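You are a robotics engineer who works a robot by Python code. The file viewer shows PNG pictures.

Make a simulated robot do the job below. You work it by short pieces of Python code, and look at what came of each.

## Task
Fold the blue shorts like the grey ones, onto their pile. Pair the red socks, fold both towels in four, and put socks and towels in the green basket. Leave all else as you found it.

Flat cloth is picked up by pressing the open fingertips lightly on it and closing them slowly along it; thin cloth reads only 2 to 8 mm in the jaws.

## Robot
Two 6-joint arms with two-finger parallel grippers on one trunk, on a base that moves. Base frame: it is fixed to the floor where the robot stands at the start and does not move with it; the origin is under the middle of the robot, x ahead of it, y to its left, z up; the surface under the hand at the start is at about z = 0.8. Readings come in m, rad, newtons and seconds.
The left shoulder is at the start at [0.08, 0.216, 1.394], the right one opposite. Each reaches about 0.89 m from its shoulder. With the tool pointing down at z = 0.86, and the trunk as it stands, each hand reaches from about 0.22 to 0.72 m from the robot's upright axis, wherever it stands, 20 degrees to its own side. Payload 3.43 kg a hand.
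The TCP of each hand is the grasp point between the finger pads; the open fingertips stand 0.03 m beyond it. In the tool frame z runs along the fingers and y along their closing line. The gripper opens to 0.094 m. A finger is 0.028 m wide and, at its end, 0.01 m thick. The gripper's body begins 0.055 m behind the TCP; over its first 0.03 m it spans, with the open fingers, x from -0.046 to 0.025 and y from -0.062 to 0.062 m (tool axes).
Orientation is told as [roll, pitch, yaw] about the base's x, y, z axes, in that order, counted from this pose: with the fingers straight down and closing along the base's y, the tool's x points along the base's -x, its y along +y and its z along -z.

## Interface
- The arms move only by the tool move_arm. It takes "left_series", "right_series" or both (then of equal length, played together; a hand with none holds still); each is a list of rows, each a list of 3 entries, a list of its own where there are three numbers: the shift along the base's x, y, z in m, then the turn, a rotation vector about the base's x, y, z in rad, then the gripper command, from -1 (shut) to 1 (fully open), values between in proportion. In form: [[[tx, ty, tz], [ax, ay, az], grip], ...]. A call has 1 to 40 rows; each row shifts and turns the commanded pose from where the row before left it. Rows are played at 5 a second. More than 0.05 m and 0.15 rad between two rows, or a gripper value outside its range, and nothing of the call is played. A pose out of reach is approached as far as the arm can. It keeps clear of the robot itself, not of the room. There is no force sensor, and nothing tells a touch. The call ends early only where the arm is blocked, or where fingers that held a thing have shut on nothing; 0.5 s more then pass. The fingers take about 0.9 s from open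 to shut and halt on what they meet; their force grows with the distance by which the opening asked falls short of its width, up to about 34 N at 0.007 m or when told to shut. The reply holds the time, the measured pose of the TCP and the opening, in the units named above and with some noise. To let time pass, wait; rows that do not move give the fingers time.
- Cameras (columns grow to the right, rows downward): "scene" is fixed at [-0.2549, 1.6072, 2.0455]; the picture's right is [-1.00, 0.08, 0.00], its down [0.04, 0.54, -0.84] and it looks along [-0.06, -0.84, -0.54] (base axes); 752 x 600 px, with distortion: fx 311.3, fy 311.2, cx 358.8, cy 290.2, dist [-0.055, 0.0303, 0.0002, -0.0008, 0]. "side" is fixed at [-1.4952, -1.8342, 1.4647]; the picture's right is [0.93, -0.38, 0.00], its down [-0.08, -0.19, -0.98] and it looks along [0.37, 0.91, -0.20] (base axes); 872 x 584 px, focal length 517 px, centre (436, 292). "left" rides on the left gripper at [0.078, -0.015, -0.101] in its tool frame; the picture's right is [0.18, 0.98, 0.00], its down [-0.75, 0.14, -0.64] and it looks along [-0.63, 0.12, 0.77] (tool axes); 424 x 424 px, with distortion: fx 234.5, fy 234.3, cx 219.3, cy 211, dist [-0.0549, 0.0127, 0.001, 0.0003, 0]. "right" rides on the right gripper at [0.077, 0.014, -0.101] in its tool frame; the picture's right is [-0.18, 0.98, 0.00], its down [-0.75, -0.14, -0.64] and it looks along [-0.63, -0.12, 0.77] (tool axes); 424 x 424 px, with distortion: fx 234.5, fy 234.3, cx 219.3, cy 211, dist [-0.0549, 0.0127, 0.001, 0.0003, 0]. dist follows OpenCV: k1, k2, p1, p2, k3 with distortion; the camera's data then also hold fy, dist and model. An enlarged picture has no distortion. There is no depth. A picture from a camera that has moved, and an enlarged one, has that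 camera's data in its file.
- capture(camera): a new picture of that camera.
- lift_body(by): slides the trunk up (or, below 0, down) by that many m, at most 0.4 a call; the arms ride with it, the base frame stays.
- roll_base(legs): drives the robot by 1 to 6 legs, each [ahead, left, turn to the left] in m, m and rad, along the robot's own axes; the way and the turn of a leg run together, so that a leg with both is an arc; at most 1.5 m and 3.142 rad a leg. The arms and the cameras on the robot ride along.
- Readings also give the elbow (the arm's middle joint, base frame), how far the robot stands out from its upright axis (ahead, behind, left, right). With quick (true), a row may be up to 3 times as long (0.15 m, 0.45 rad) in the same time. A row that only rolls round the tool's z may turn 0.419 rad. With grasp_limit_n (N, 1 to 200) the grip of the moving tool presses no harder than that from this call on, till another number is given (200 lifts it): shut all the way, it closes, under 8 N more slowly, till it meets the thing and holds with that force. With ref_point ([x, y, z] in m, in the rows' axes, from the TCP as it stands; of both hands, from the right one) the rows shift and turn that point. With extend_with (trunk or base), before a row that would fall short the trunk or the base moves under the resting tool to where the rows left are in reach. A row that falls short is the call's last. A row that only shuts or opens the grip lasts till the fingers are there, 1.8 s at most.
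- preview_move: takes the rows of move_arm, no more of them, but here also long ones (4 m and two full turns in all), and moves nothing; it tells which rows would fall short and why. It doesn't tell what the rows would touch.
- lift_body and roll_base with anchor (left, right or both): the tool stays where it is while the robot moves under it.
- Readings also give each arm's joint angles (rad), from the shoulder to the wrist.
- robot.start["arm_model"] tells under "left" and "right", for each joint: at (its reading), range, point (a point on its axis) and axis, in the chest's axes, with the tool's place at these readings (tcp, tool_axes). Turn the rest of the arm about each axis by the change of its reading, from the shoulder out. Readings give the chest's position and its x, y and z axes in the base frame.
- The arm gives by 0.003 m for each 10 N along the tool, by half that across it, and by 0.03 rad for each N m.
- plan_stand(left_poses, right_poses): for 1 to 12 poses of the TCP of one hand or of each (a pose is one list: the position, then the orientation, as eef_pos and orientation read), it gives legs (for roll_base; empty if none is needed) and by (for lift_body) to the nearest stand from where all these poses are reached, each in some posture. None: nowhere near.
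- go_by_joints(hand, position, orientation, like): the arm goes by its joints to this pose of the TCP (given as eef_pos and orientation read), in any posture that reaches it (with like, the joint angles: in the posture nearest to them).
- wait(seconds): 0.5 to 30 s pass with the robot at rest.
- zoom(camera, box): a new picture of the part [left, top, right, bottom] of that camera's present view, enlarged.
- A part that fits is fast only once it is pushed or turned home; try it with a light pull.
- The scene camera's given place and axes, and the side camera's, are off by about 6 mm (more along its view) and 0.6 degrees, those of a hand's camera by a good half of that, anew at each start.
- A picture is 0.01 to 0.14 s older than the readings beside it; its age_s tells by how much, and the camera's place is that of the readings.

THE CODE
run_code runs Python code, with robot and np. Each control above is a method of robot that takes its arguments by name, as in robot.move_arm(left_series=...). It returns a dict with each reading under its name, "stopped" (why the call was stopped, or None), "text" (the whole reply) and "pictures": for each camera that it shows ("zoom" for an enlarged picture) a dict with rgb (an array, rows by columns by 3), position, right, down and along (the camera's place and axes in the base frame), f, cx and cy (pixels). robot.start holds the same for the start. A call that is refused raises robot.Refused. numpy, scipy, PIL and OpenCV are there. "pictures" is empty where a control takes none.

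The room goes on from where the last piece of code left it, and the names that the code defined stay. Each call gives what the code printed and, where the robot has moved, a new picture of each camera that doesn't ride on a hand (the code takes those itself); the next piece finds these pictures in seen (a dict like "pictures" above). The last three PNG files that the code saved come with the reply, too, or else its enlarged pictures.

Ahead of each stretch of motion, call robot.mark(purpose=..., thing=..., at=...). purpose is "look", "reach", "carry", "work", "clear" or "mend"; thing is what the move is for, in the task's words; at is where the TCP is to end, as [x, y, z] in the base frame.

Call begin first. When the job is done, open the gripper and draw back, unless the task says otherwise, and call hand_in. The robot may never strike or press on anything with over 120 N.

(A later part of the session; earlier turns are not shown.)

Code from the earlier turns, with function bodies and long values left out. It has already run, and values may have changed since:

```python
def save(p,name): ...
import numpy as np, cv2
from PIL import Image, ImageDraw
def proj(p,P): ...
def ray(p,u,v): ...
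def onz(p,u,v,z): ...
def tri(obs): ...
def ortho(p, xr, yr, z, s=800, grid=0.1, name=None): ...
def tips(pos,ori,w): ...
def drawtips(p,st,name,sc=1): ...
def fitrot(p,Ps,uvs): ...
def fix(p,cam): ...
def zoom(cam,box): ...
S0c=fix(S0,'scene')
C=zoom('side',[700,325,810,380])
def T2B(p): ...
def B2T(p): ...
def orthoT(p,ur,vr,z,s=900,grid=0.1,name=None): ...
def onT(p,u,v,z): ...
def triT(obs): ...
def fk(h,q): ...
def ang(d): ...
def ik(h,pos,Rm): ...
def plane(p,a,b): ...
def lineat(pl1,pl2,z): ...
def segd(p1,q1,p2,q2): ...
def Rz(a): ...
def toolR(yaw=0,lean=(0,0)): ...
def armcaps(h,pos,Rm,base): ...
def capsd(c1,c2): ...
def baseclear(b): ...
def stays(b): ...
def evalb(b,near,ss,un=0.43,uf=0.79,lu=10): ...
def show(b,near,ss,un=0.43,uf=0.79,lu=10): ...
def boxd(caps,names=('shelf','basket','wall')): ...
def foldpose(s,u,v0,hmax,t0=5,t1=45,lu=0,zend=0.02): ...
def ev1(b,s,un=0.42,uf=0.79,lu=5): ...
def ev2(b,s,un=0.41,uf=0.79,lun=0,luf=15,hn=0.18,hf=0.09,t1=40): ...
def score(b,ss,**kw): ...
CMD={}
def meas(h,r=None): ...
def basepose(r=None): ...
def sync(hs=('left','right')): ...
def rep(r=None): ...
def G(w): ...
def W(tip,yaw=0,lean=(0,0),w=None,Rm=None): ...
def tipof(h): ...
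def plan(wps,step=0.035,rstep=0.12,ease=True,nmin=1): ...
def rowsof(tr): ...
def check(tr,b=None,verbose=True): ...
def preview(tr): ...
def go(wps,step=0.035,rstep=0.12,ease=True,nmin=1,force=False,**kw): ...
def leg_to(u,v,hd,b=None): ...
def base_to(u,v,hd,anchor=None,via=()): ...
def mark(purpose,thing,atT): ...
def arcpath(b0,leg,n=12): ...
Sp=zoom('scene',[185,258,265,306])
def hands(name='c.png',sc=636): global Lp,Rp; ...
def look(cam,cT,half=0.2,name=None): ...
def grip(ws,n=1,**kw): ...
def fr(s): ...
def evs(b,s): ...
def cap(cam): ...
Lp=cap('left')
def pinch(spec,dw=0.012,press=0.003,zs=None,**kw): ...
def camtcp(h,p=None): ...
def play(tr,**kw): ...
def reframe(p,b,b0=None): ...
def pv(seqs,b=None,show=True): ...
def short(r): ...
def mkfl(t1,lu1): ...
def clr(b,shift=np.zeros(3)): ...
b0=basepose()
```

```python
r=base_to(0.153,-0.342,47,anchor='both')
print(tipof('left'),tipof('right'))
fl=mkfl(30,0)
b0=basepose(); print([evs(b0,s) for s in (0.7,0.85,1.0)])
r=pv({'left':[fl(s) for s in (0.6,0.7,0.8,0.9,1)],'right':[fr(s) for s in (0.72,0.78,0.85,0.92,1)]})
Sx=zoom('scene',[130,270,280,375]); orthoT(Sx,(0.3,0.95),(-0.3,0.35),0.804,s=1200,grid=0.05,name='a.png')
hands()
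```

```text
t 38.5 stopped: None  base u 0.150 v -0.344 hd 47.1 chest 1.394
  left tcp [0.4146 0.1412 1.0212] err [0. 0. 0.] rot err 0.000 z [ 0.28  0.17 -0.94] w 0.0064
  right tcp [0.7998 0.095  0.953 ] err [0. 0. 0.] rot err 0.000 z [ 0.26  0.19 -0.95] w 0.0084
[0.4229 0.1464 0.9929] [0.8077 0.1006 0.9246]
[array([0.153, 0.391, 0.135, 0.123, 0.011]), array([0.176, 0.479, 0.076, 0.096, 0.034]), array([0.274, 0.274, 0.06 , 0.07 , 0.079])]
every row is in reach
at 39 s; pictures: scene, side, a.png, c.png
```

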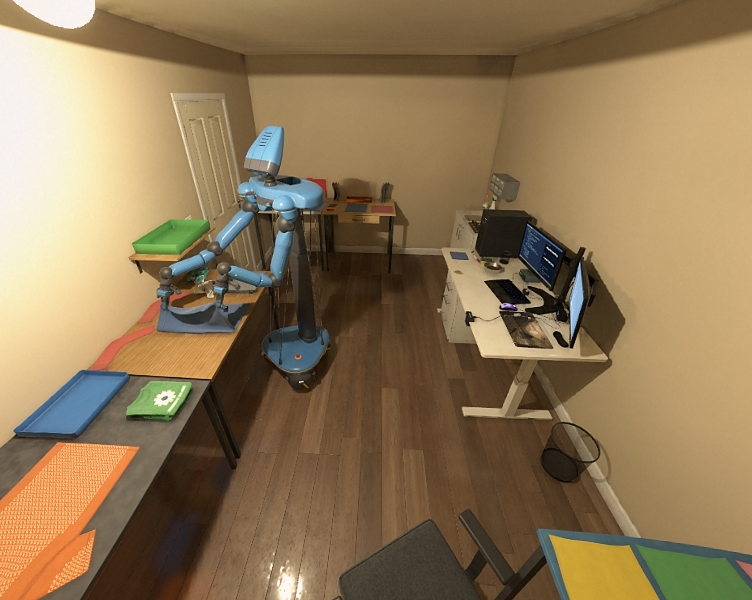

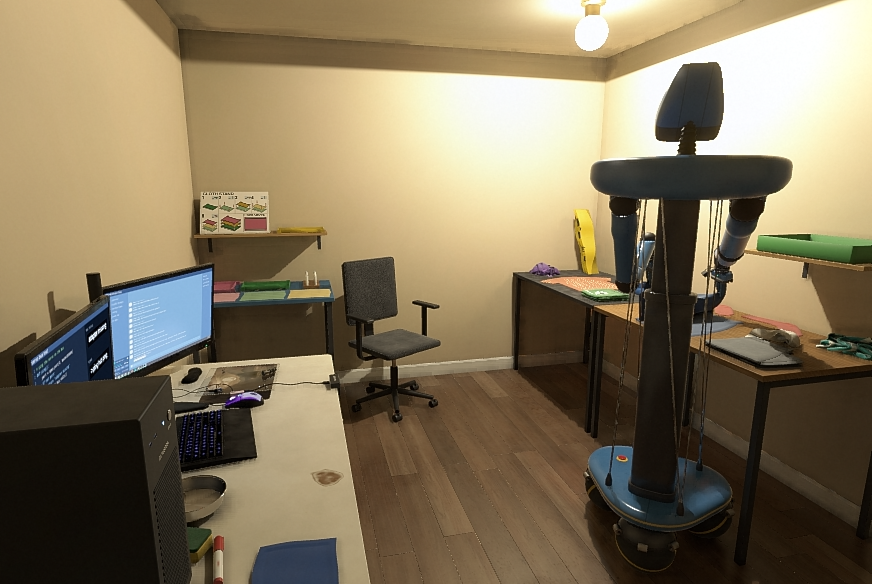

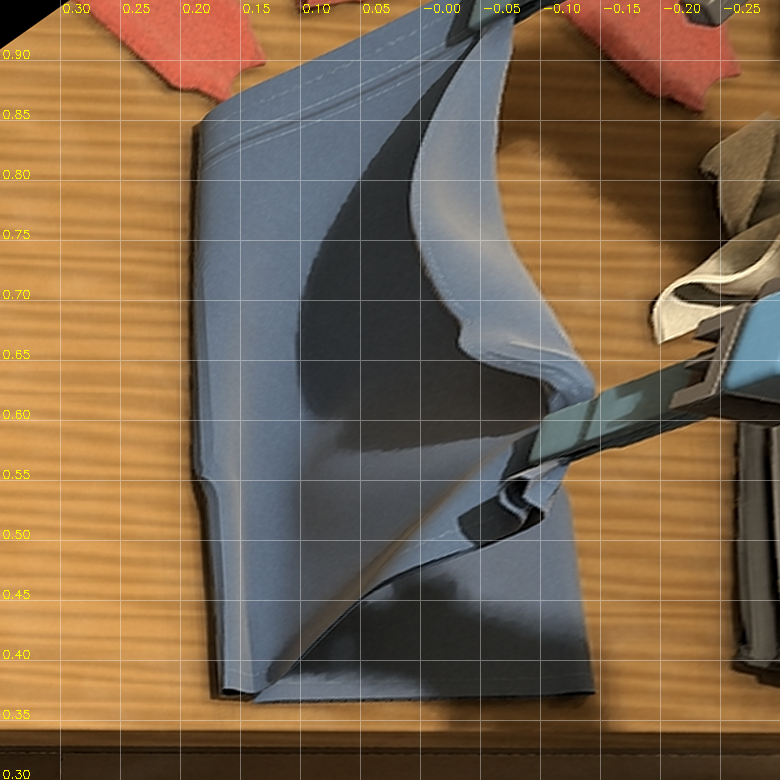

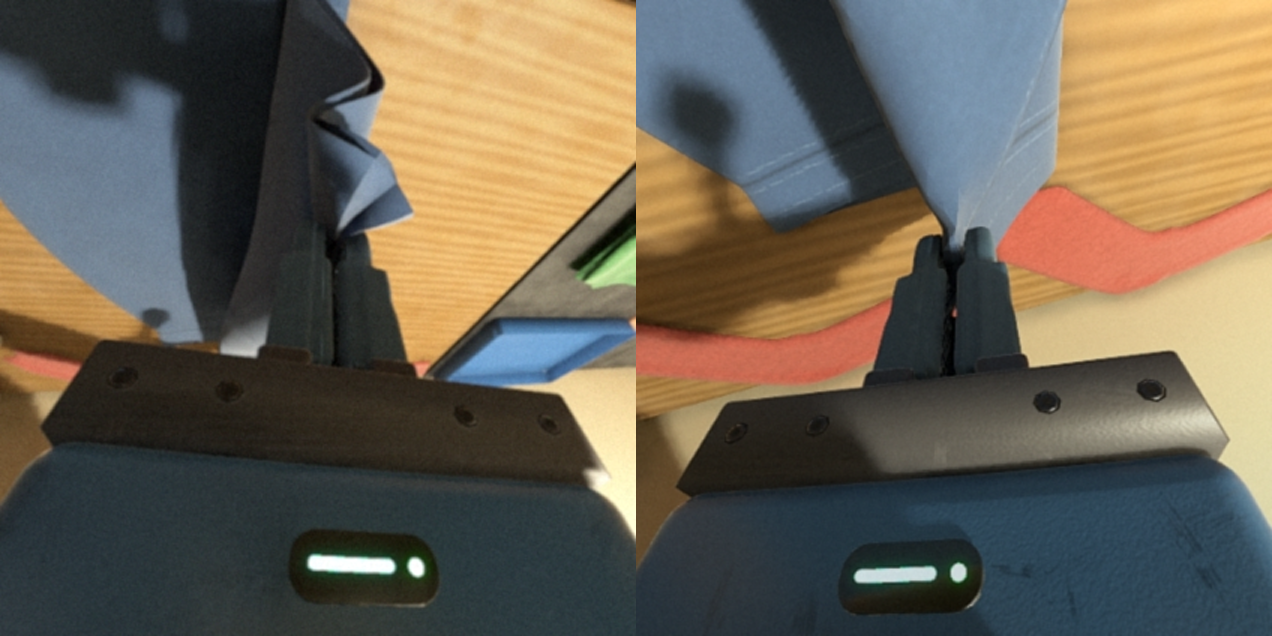

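```python
mark('work','blue shorts',(0.41,-0.08,0.85))
Lw=[W((0.421,0.122,1.028),0,(22,16)),W((0.417,0.04,1.0),0,(17,21)),W((0.415,-0.03,0.93),0,(9,25)),W((0.413,-0.066,0.86),0,(2,29))]
Rw=[W((0.808,0.092,0.917),0,(19,18)),W((0.808,0.068,0.893),0,(19,27)),W((0.809,0.045,0.865),0,(16,34)),W((0.81,0.033,0.84),0,(12,40))]
r=pv({'left':Lw,'right':Rw})
if not short(r):
    go({'left':Lw,'right':Rw},step=0.028)
    hands(); look('scene',(0.6,0.05,0.85),0.42,'a.png')
```

```text
every row is in reach
rows 13 {'ml': (0.107, 1), 'mr': (0.122, 0), 'arms': (0.063, 13), 'stay': (0.081, 13), 'box': (0.013, 4), 'low': (0.058, 13)}
t 41.8 stopped: None  base u 0.150 v -0.344 hd 47.1 chest 1.394
  left tcp [ 0.412  -0.0807  0.8858] err [ 0.     -0.0001 -0.0004] rot err 0.002 z [ 0.03  0.48 -0.88] w 0.0064
  right tcp [0.8036 0.0138 0.8627] err [-0.0006 -0.0001  0.0003] rot err 0.003 z [ 0.19  0.64 -0.75] w 0.0080
at 42 s; pictures: scene, side, c.png, a.png
```

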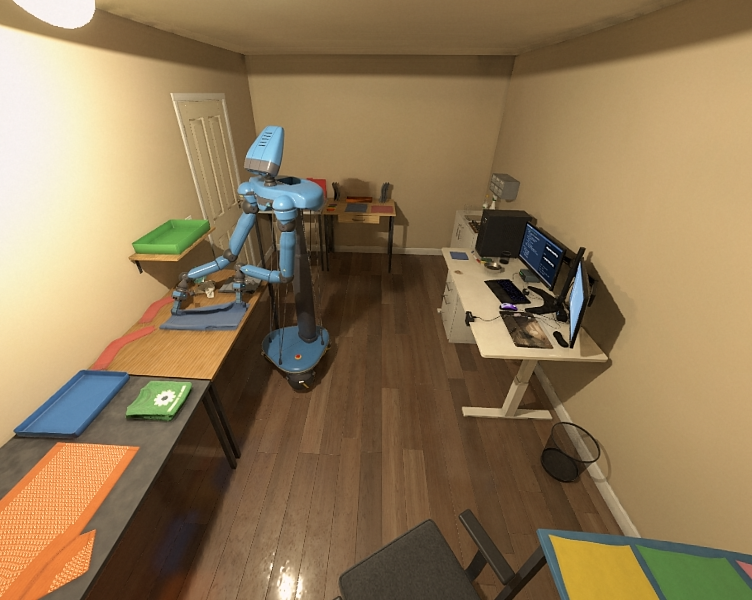

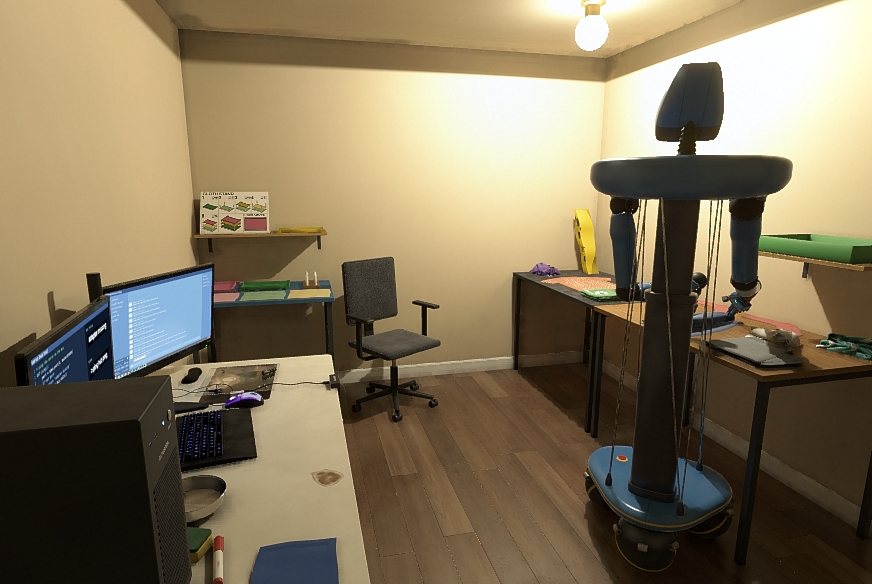

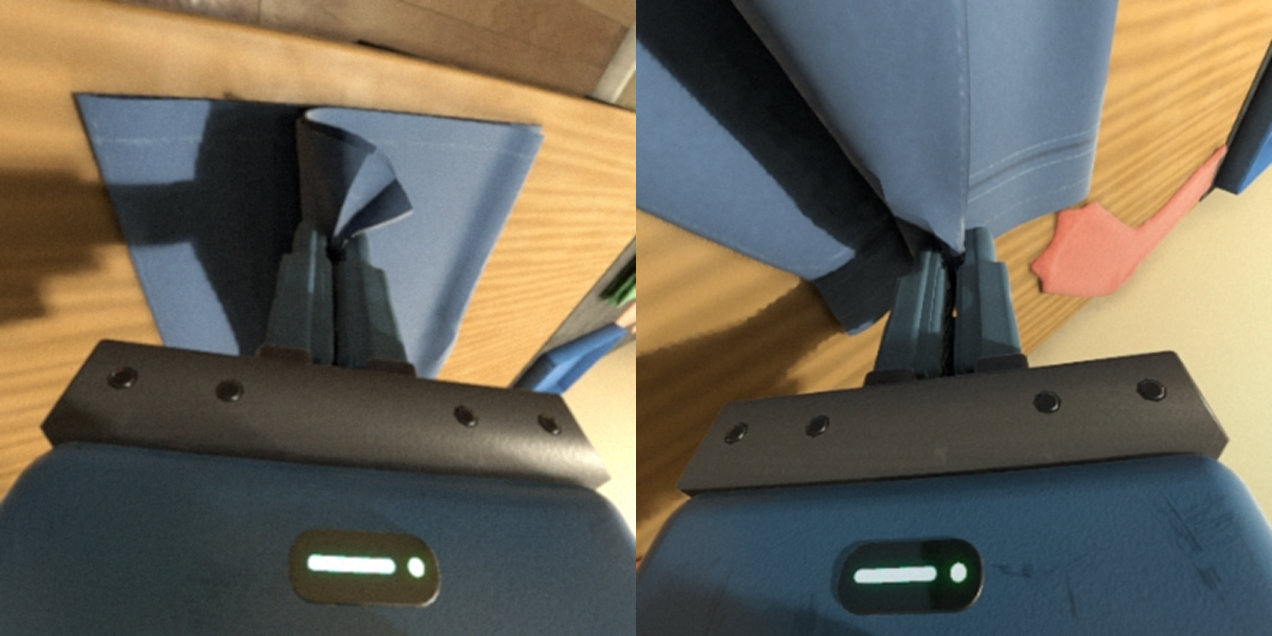

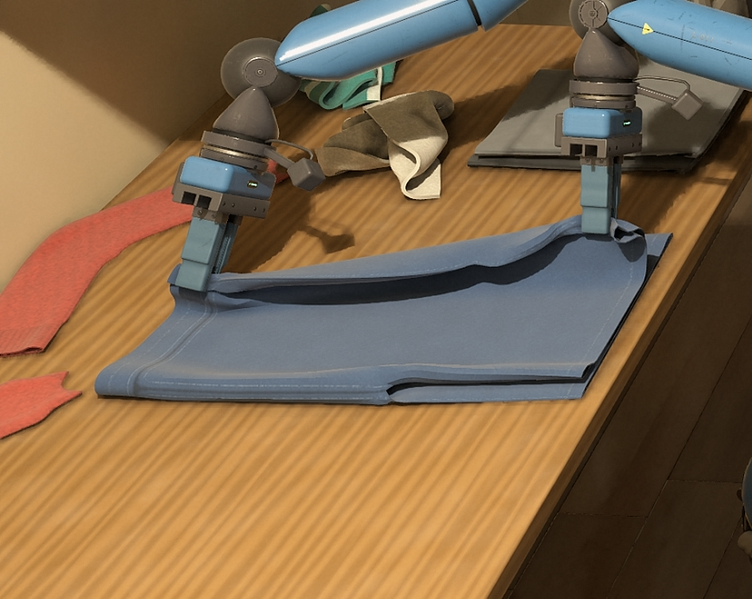

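```python
Sx=zoom('scene',[145,275,265,360]); a,_=orthoT(Sx,(0.3,0.95),(-0.25,0.3),0.806,s=1200,grid=0.05)
b,_=orthoT(Lp,(0.3,0.95),(-0.25,0.3),0.806,s=1200,grid=0.05)
Image.fromarray(np.hstack([a,b])).save('a.png')
c,_=orthoT(Rp,(0.5,0.95),(-0.25,0.3),0.806,s=1200,grid=0.05,name='b.png')
look('side',(0.6,0.0,0.85),0.35,'c.png');
```

```text
at 42 s; pictures: a.png, b.png, c.png
```

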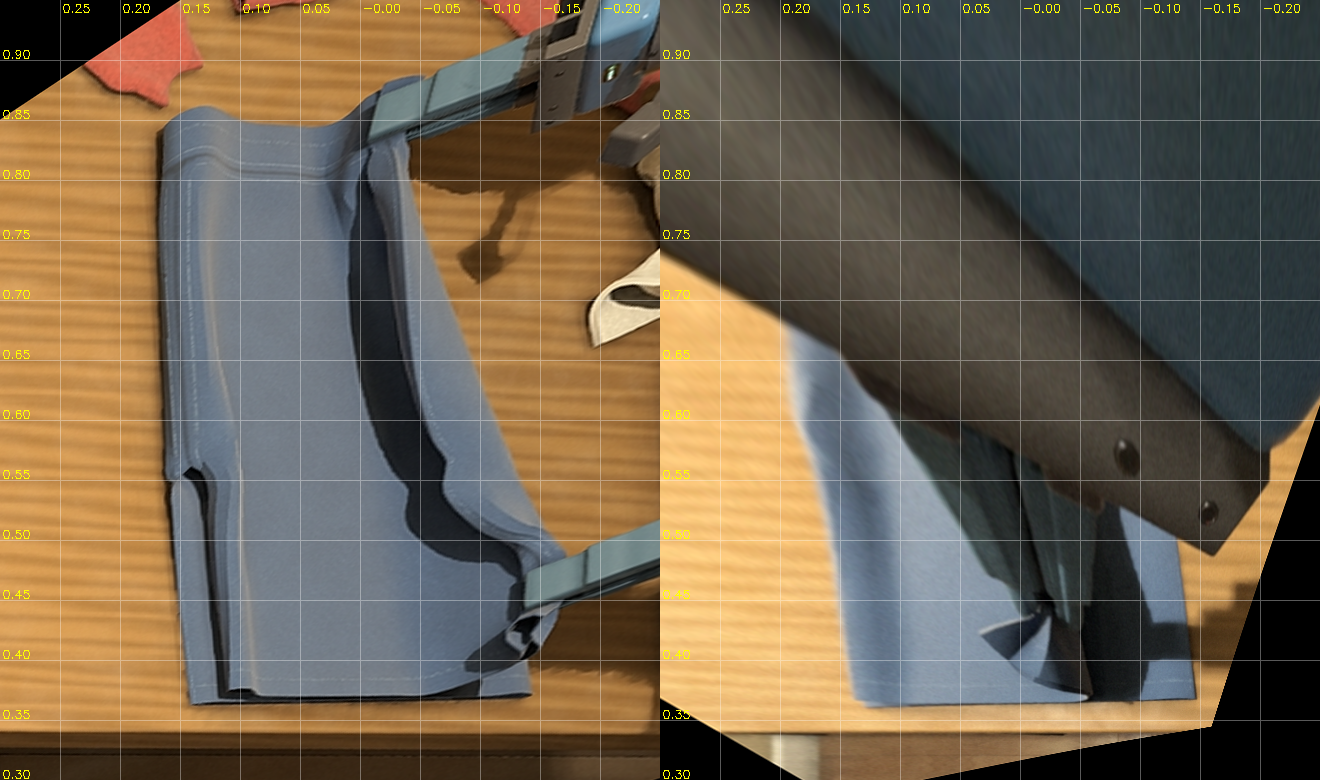

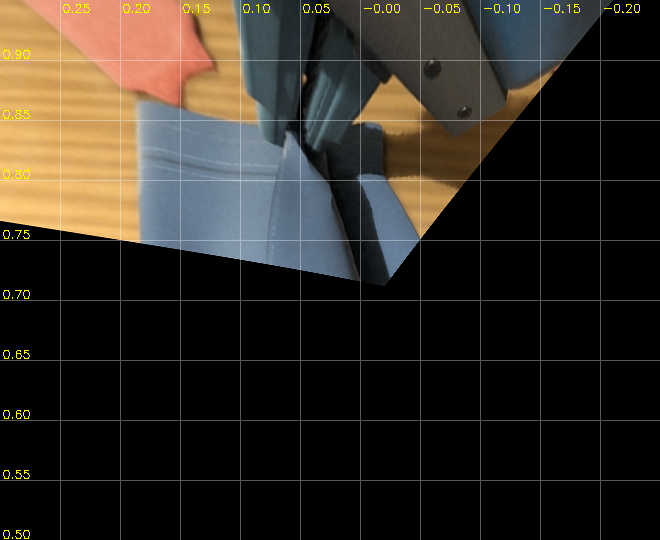

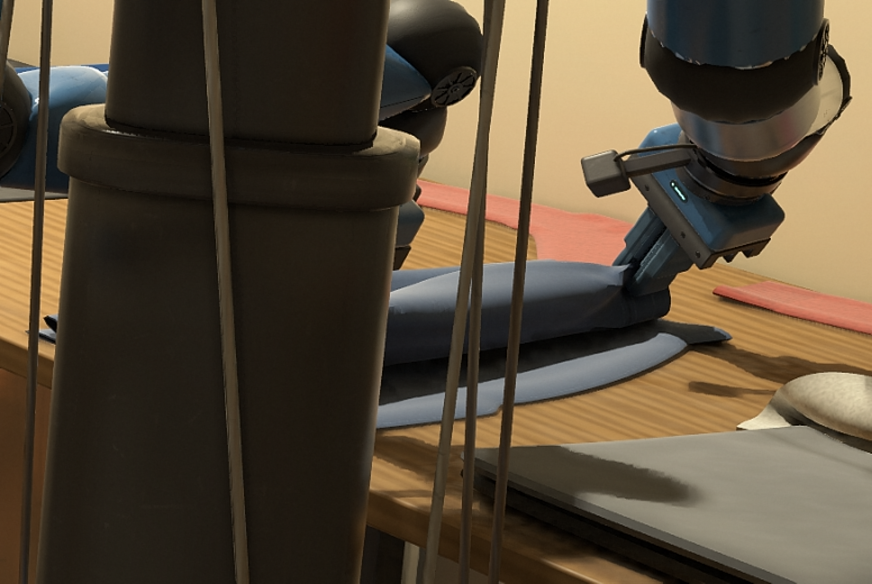

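```python
Lw=[W((0.413,-0.068,0.84),0,(0,29),0.0),W((0.413,-0.068,0.84),0,(0,27),0.04)]
Rw=[W((0.81,0.035,0.835),0,(12,40),0.0),W((0.81,0.035,0.837),0,(12,38),0.04)]
r=pv({'left':Lw,'right':Rw})
if not short(r):
    go({'left':Lw,'right':Rw},step=0.015)
    hands(); look('scene',(0.6,0.05,0.85),0.42,'a.png'); look('side',(0.65,0.0,0.85),0.3,'b.png')
```

```text
every row is in reach
rows 5 {'ml': (0.224, 0), 'mr': (0.346, 2), 'arms': (0.06, 2), 'stay': (0.079, 2), 'box': (0.074, 5), 'low': (0.053, 2)}
t 43.4 stopped: None  base u 0.150 v -0.344 hd 47.1 chest 1.394
  left tcp [ 0.4126 -0.0813  0.8672] err [-0.0004  0.0003  0.0005] rot err 0.002 z [ 0.    0.45 -0.89] w 0.0400
  right tcp [0.8037 0.0171 0.8603] err [-0.0005  0.0004  0.0003] rot err 0.011 z [ 0.19  0.62 -0.76] w 0.0404
at 44 s; pictures: scene, side, c.png, a.png, b.png
```

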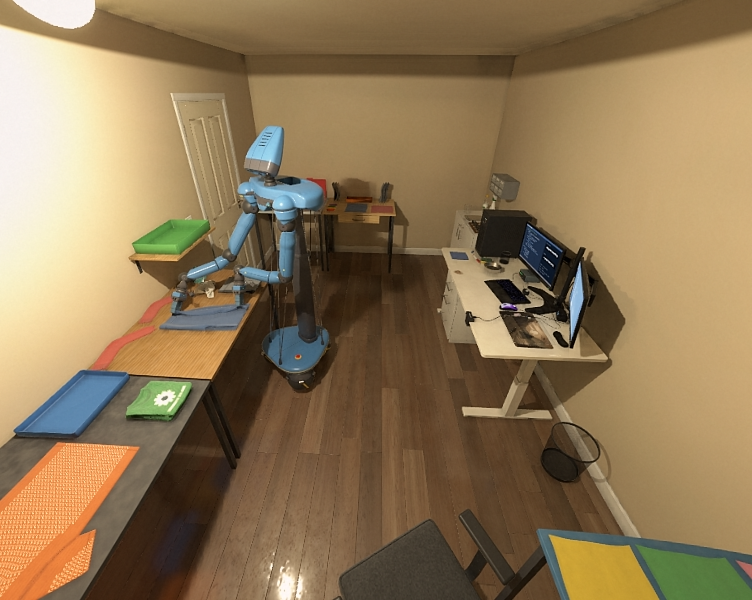

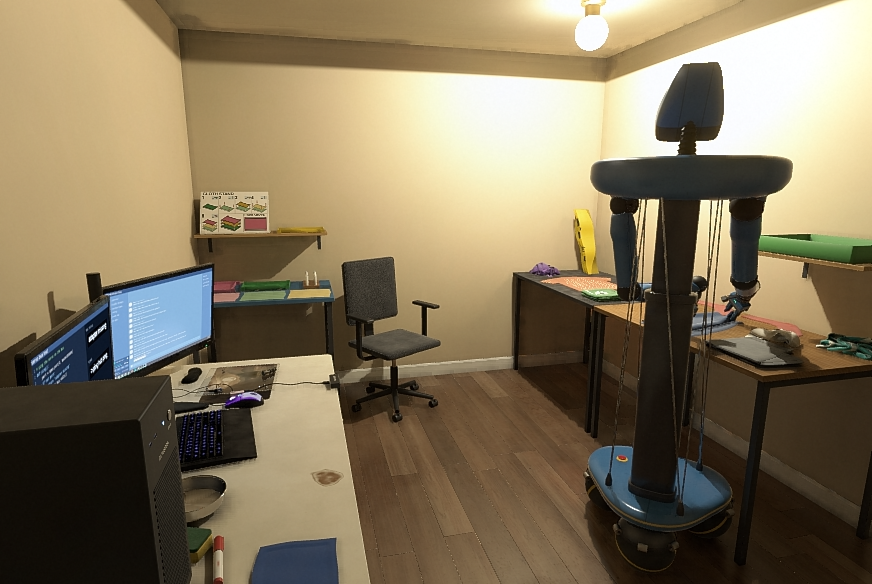

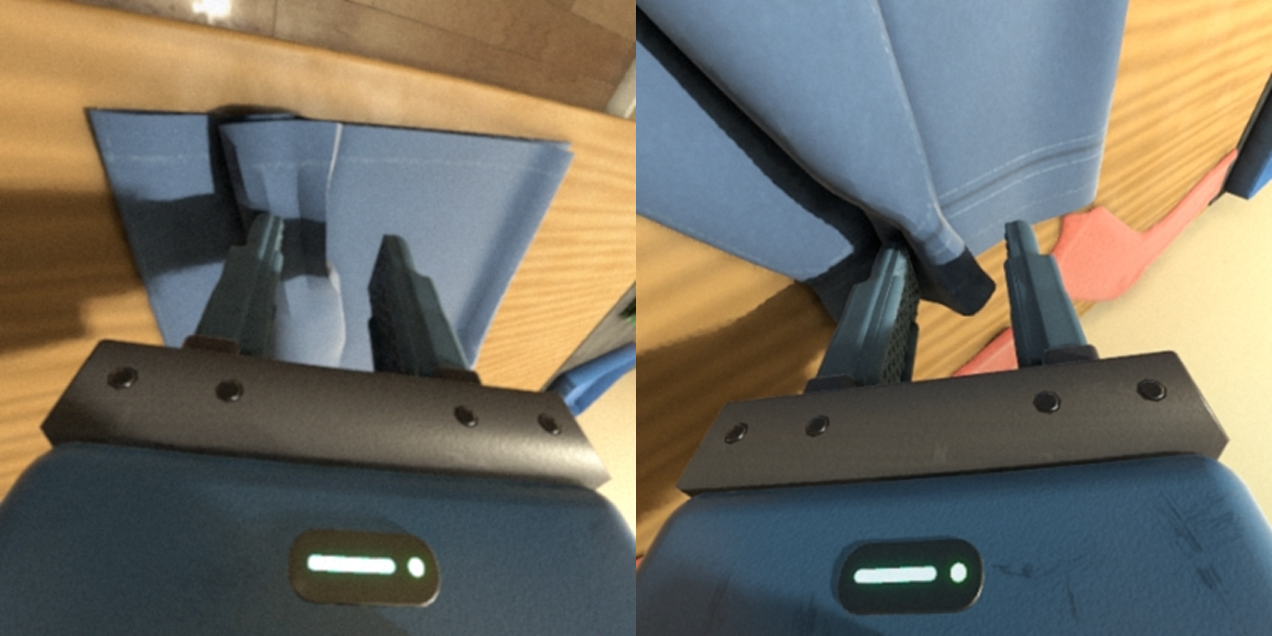

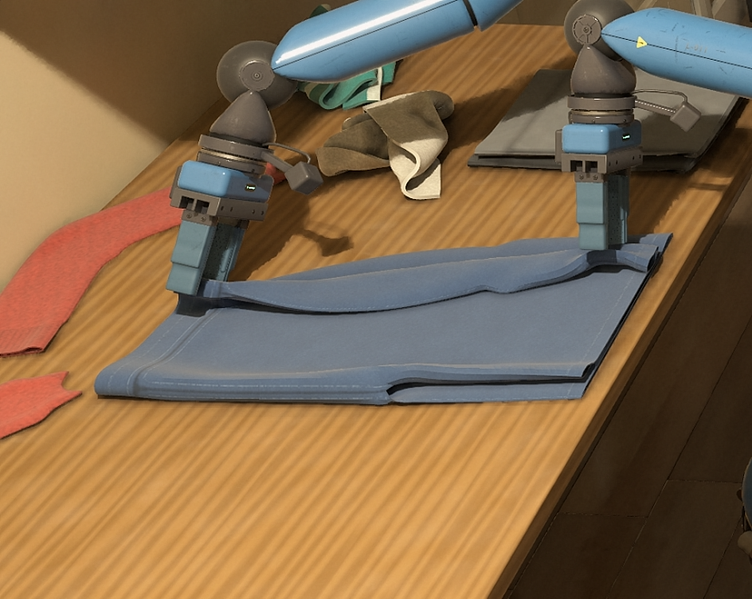

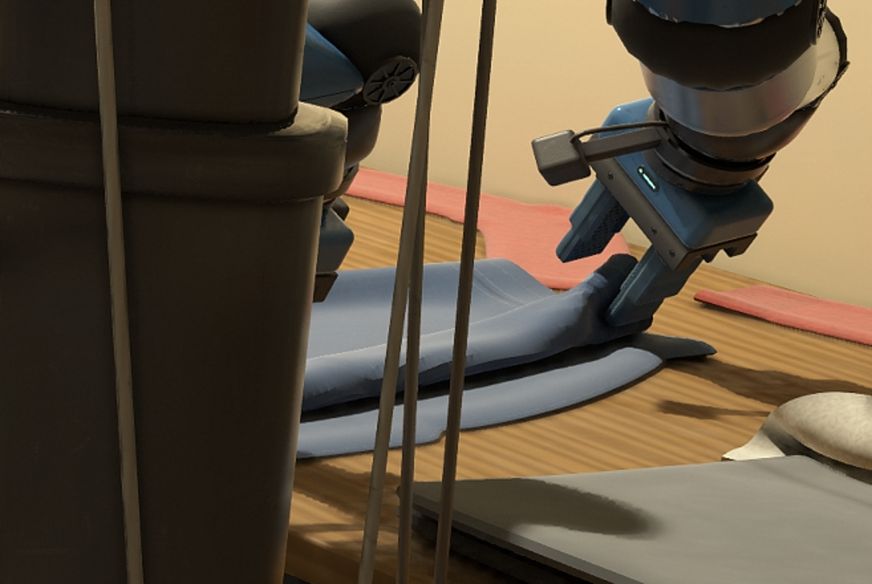

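```python
Lw=[W((0.413,-0.072,0.834),0,(0,12),0.08),W((0.413,-0.078,0.819),0,(0,3),0.088),W((0.413,-0.11,0.821),0,(0,0),0.07),W((0.413,-0.145,0.826),0,(2,-3),0.045)]
Rw=[W((0.81,0.022,0.834),0,(12,24),0.055),W((0.81,0.010,0.826),0,(10,12),0.06),W((0.81,-0.015,0.826),0,(10,8),0.06),W((0.81,-0.045,0.83),0,(10,6),0.05)]
r=pv({'left':Lw,'right':Rw}); tr=plan({'left':Lw,'right':Rw},step=0.015); check(tr)
```

```text
every row is in reach
rows 10 {'ml': (0.24, 2), 'mr': (0.18, 5), 'arms': (0.063, 0), 'stay': (0.082, 0), 'box': (0.036, 5), 'low': (0.059, 0)}
at 44 s; pictures: scene, side
```

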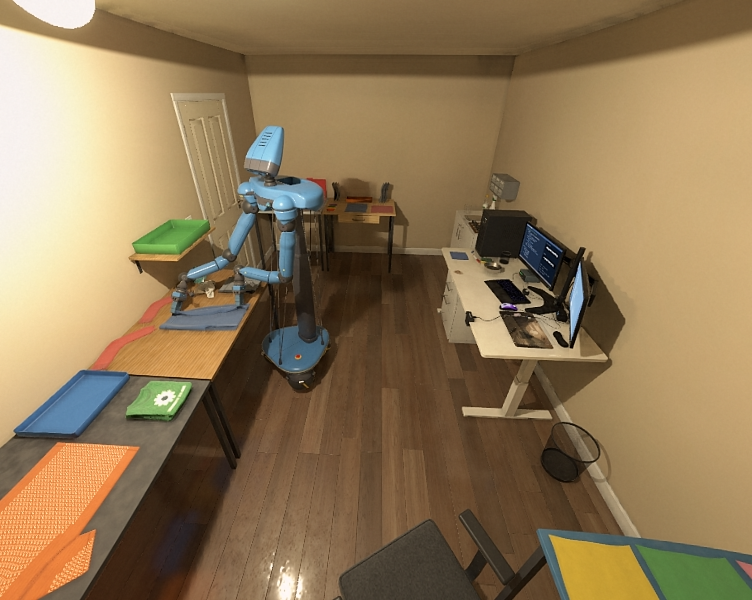

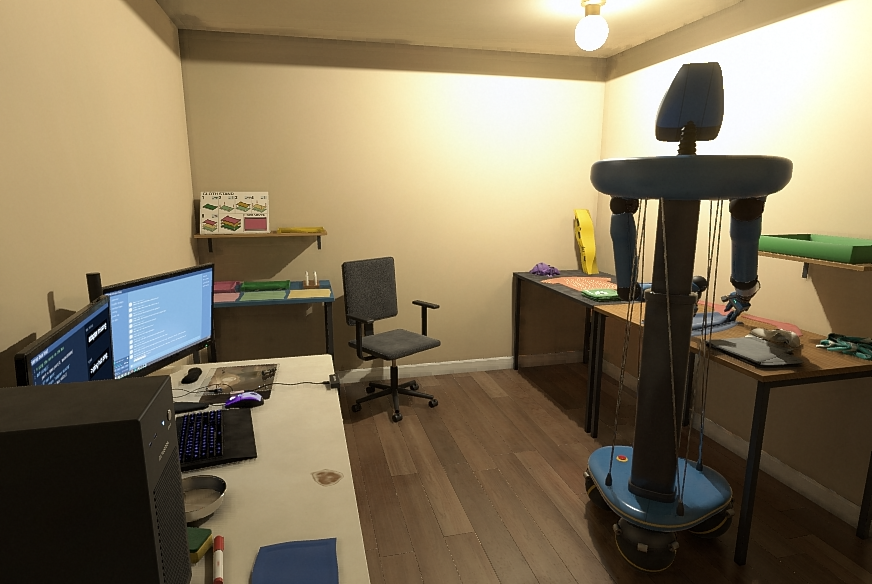

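```python
play(tr)
hands(); look('scene',(0.6,0.05,0.85),0.42,'a.png'); look('side',(0.65,0.0,0.85),0.3,'b.png');
```

```text
t 46.1 stopped: None  base u 0.150 v -0.344 hd 47.1 chest 1.394
  left tcp [ 0.4117 -0.1438  0.8562] err [-0.0002 -0.0003  0.0003] rot err 0.006 z [ 0.03 -0.05 -1.  ] w 0.0448
  right tcp [ 0.8046 -0.0483  0.8594] err [-0.0002 -0.0002  0.    ] rot err 0.008 z [ 0.17  0.11 -0.98] w 0.0500
at 47 s; pictures: scene, side, c.png, a.png, b.png
```

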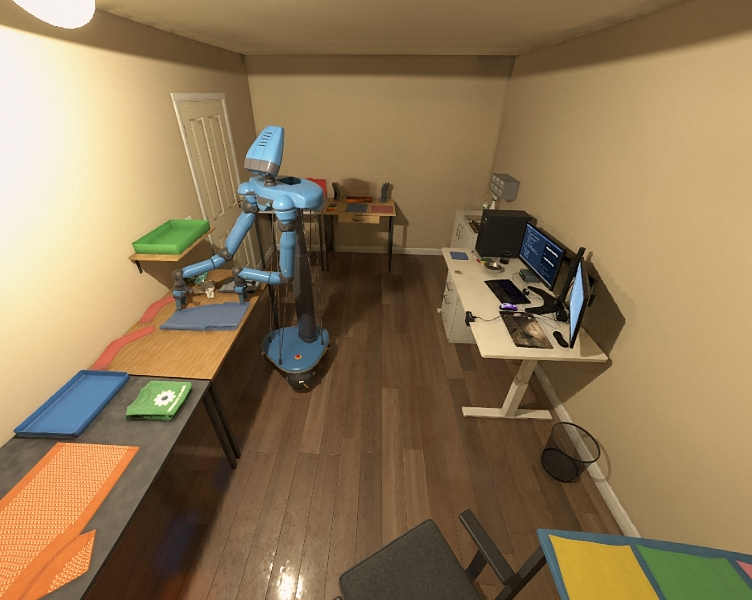

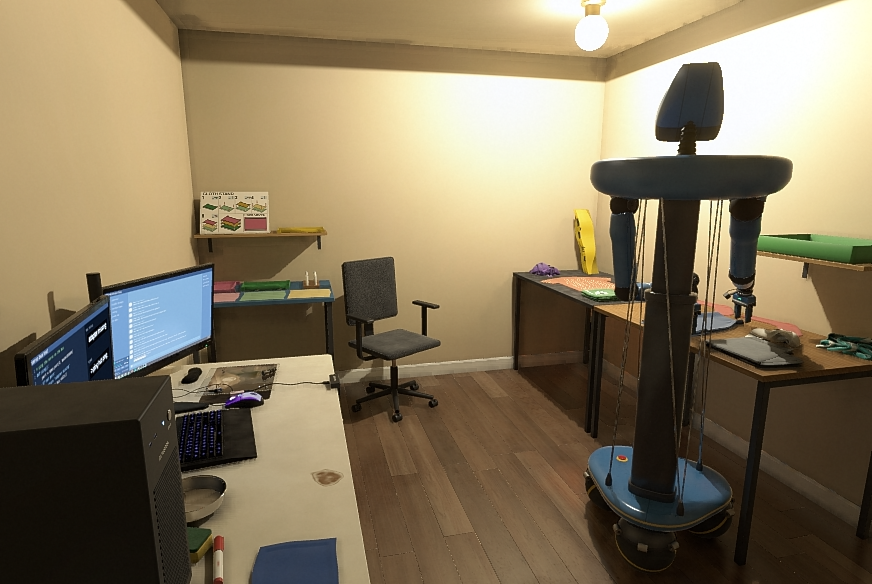

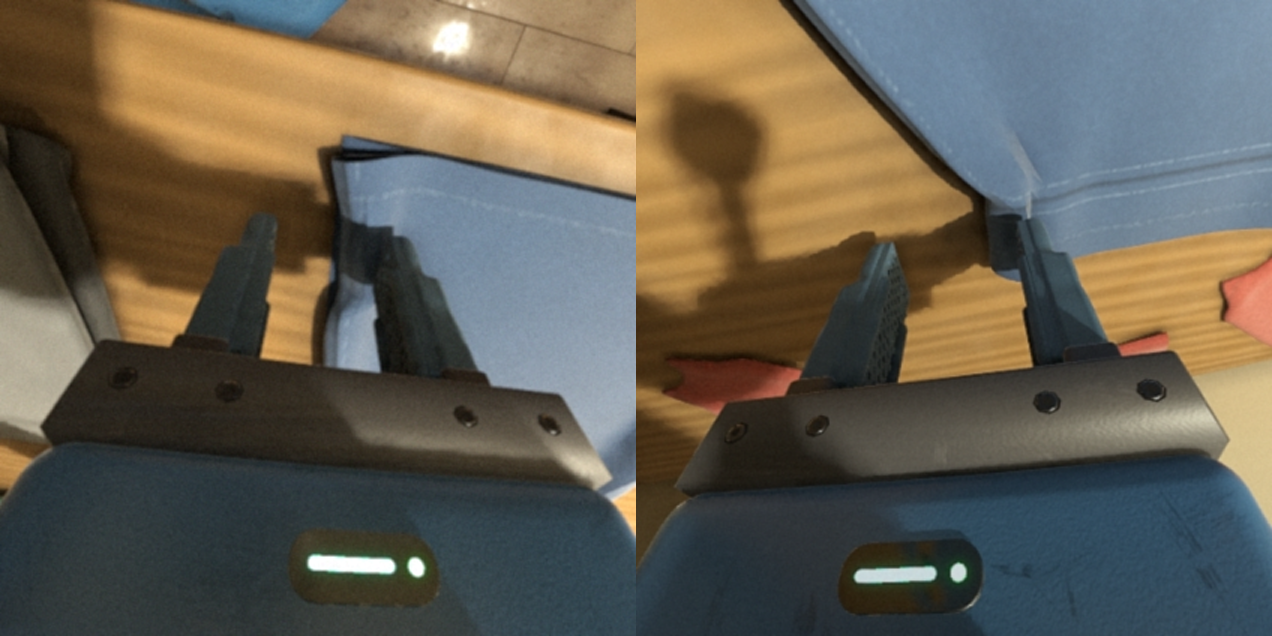

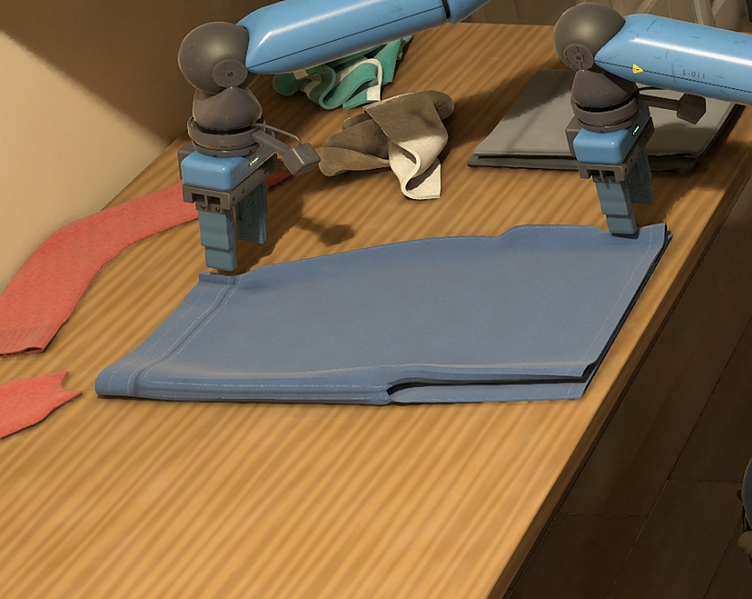

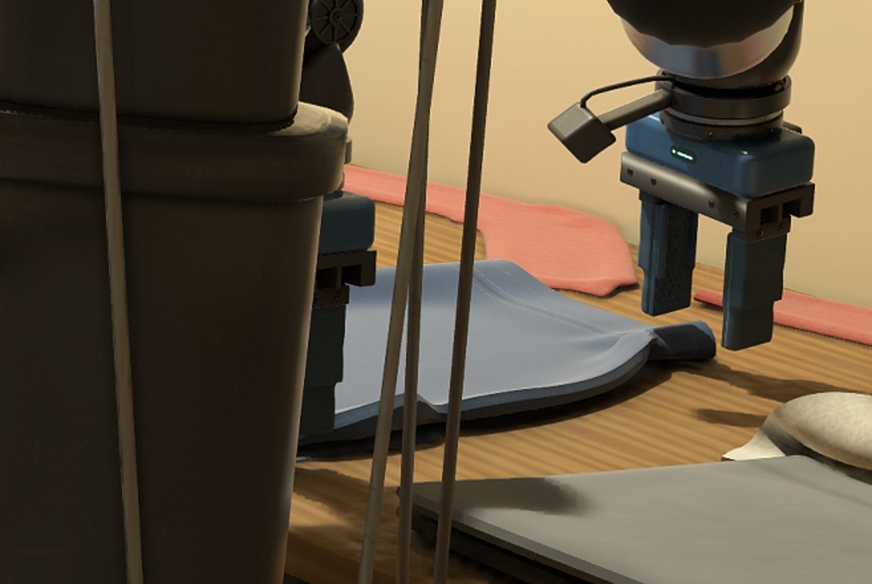

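```python
Sp2=zoom('scene',[205,265,265,303]); save(Sp2,'a.png')
Dp2=zoom('side',[700,325,810,380]); save(C,'b.png')
Lz=zoom('left',[0,60,160,300]); save(Lz,'c.png'); print(Lz['rgb'].shape)
```

```text
(424, 424, 3)
at 47 s; pictures: a.png, b.png, c.png
```

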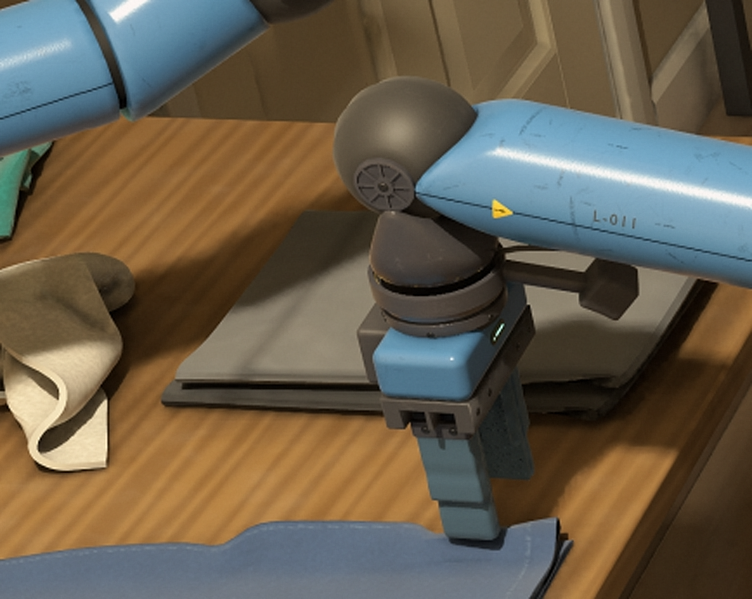

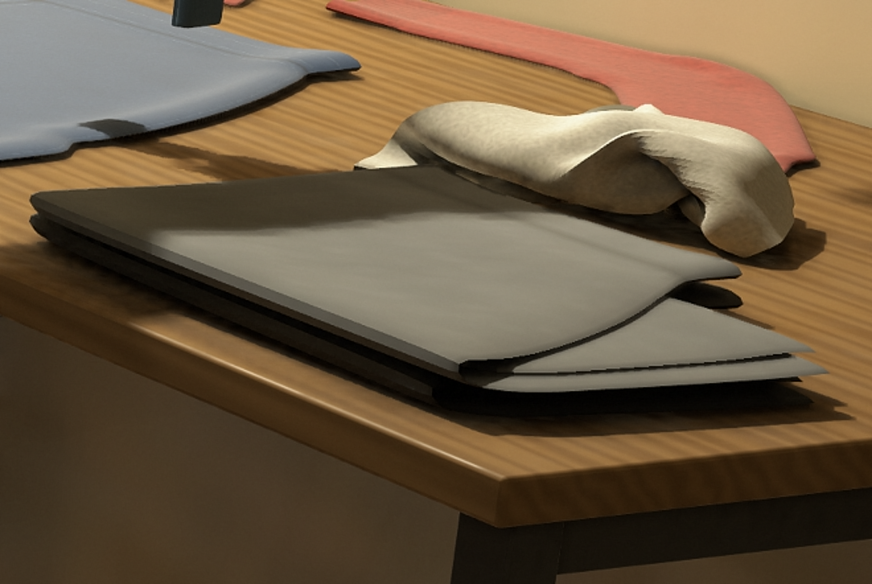

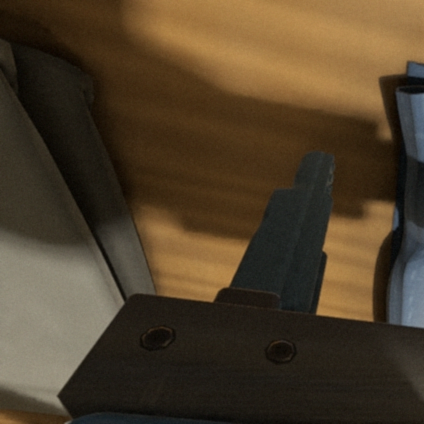

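```python
print('waist right',triT([(Sp,416,253),(C,739,267)]))
print('near left',triT([(Sp,660,378),(C,38,194)]))
print('waist left',triT([(Sp2,177,378),(C,432,165)]))
print('hem outer',triT([(Sp,562,195),(C,810,351)]))
print('table corner check',triT([(S0c,697,119),(C,502,478)]))
a,_=orthoT(Sp,(0.32,0.72),(-0.65,-0.2),0.828,s=1400,grid=0.05)
b,_=orthoT(C,(0.32,0.72),(-0.65,-0.2),0.828,s=1400,grid=0.05)
Image.fromarray(np.hstack([a,b])).save('a.png')
Sx=zoom('scene',[145,275,265,360]); a,_=orthoT(Sx,(0.3,0.95),(-0.25,0.3),0.81,s=1200,grid=0.05,name='b.png')
```

```text
waist right (array([ 0.6498, -0.4548,  0.8231]), array([0.0001, 0.0001]))
near left (array([ 0.3816, -0.2763,  0.8271]), array([0.0032, 0.0032]))
waist left (array([ 0.649 , -0.2679,  0.8216]), array([0.002, 0.002]))
hem outer (array([ 0.5664, -0.5646,  0.8215]), array([0.0011, 0.0011]))
table corner check (array([ 0.3445, -0.6082,  0.7954]), array([0.0004, 0.0004]))
at 47 s; pictures: a.png, b.png
```

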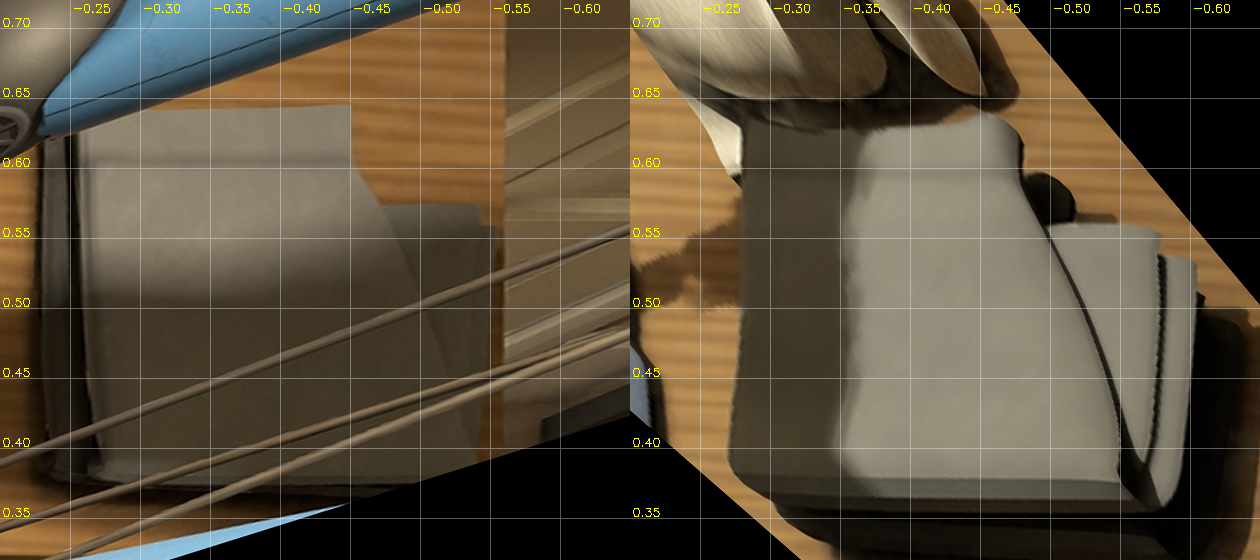

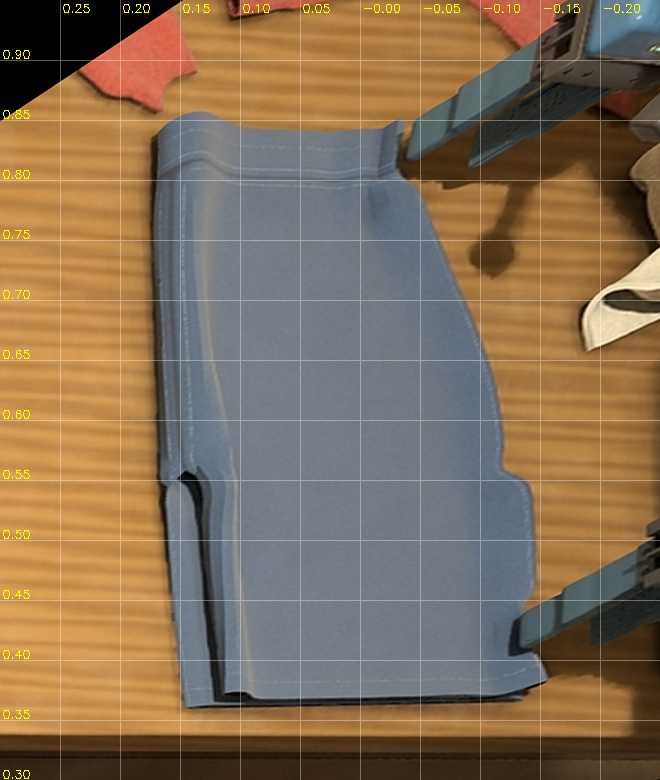

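```python
bP=(-0.045,0.018,0.0,1.394)
def toolRy(yaw,lu=0,lv=0): return toolR(yaw,(lu,lv))
UP=0.558
preL=W((UP,0.12,0.885),-90,(0,0),0.08); preR=W((UP,-0.082,0.885),90,(0,0),0.08)
tl=reframe(preL,bP); tr_=reframe(preR,bP)
print(tl[0],tr_[0])
Lw=[W((0.42,-0.13,0.875),-8,(2,-2),0.06),tl]; Rw=[W((0.785,-0.04,0.868),20,(12,3),0.06),tr_]
tr=plan({'left':Lw,'right':Rw},step=0.045,rstep=0.14); check(tr); 
r=robot.preview_move(**{h+'_series':rowsof(tr[h]) for h in tr}); print(r['text'])
# the drape, from the stand at the pile
bD=(-0.045,-0.422,0.0,1.394)
for (u,z,l) in ((0.62,1.14,40),(0.66,1.10,45),(0.56,1.0,50),(0.47,0.92,55),(0.405,0.86,65)):
    l_=W((u,-0.32,z),-90,(l,0)); r_=W((u,-0.522,z),90,(l,0))
    c1,m1=armcaps('left',l_[0],l_[1],bD); c2,m2=armcaps('right',r_[0],r_[1],bD)
    print(u,z,l,np.round([m1,m2]+([capsd(c1,c2),capsd(c1,stays(bD)),capsd(c2,stays(bD)),boxd(c1),boxd(c1[:4],('table',))] if c1 and c2 else []),3))
```

```text
[0.4859 0.167  0.9153] [0.6338 0.0294 0.9153]
rows 19 {'ml': (0.094, 9), 'mr': (0.261, 19), 'arms': (0.075, 3), 'stay': (0.084, 19), 'box': (0.008, 5), 'low': (0.094, 0)}
every row is in reach
0.62 1.14 40 [0.249 0.25  0.102 0.197 0.084 0.109 0.255]
0.66 1.1 45 [0.516 0.516 0.102 0.195 0.084 0.081 0.251]
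0.56 1.0 50 [0.588 0.59  0.102 0.135 0.061 0.206 0.2  ]
0.47 0.92 55 [0.57  0.572 0.102 0.14  0.051 0.327 0.11 ]
0.405 0.86 65 [0.734 0.737 0.102 0.107 0.044 0.43  0.05 ]
at 47 s; pictures: scene, side
```

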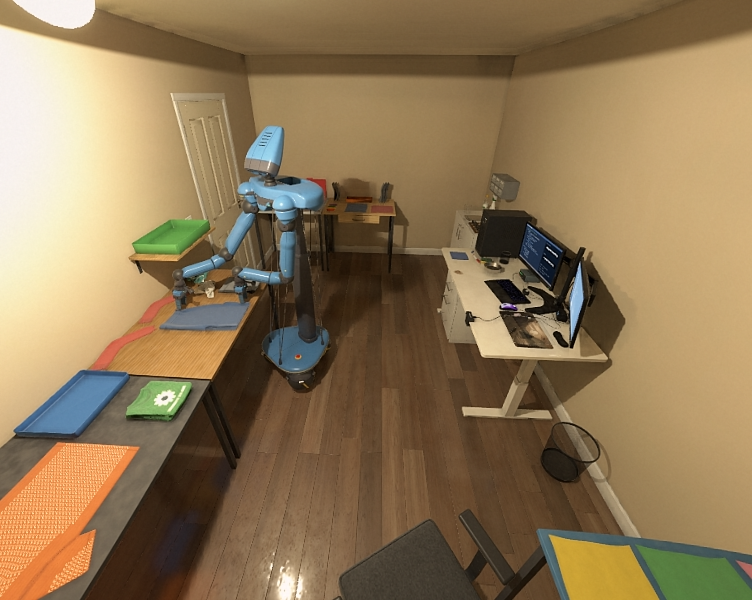

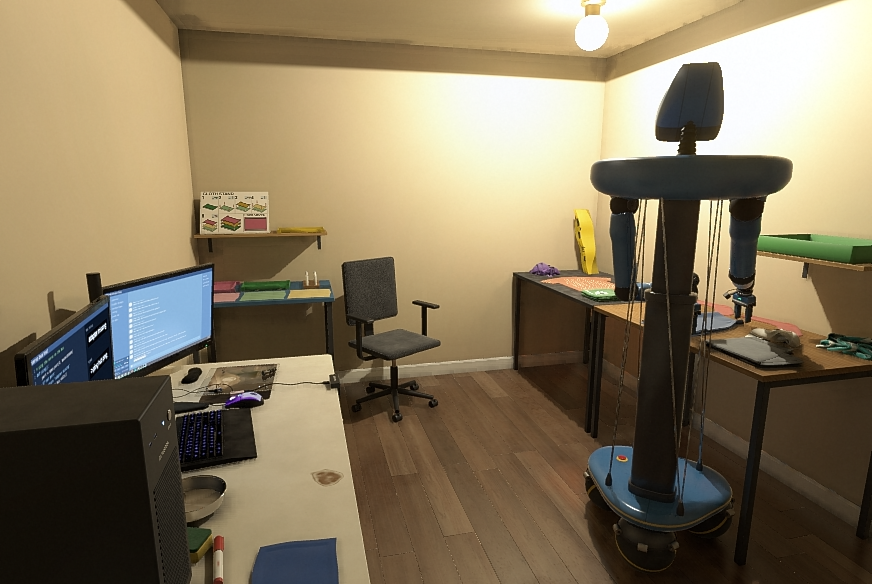

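```python
Lw=[W((0.42,-0.12,0.875),-8,(2,-2),0.06),tl]; Rw=[W((0.755,-0.035,0.86),25,(12,2),0.06),tr_]
tr=plan({'left':Lw,'right':Rw},step=0.048,rstep=0.145); w=check(tr)
b0=basepose(); leg=leg_to(bP[0],bP[1],0)
worst=9
for b in arcpath(b0,leg,15):
    for h,p in (('left',preL),('right',preR)):
        q=reframe(p,bP,b); c,m=armcaps(h,q[0],q[1],b); worst=min(worst,boxd(c))
print('ride',worst,min(baseclear(b) for b in arcpath(b0,leg,15)))
assert w['box'][0]>0.015 and worst>0.02
mark('reach','blue shorts',(UP,0.02,0.84))
play(tr)
base_to(bP[0],bP[1],0)
hands()
Sx=zoom('scene',[145,275,265,360]); a,_=orthoT(Sx,(0.3,0.95),(-0.25,0.3),0.81,s=1200,grid=0.05)
b,_=orthoT(Lp,(0.3,0.95),(-0.25,0.3),0.812,s=1200,grid=0.05); c,_=orthoT(Rp,(0.3,0.95),(-0.25,0.3),0.812,s=1200,grid=0.05)
Image.fromarray(np.hstack([b,c])).save('a.png')
```

```text
rows 18 {'ml': (0.094, 8), 'mr': (0.261, 18), 'arms': (0.061, 13), 'stay': (0.084, 18), 'box': (0.026, 3), 'low': (0.094, 0)}
ride 0.08890868798869024 0.029894192811227963
t 50.8 stopped: None  base u 0.150 v -0.344 hd 47.1 chest 1.394
  left tcp [0.4856 0.1671 0.9158] err [-0.0003  0.0002  0.0005] rot err 0.003 z [ 0. -0. -1.] w 0.0796
  right tcp [0.6333 0.029  0.9161] err [-0.0005 -0.0004  0.0008] rot err 0.005 z [-0.01  0.   -1.  ] w 0.0800
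t 53.5 stopped: None  base u -0.046 v 0.012 hd -0.6 chest 1.394
  left tcp [0.562  0.1107 0.915 ] err [0. 0. 0.] rot err 0.000 z [-0. -0. -1.] w 0.0796
  right tcp [ 0.5593 -0.0909  0.9158] err [0. 0. 0.] rot err 0.000 z [-0.  0. -1.] w 0.0800
at 54 s; pictures: scene, side, c.png, a.png
```

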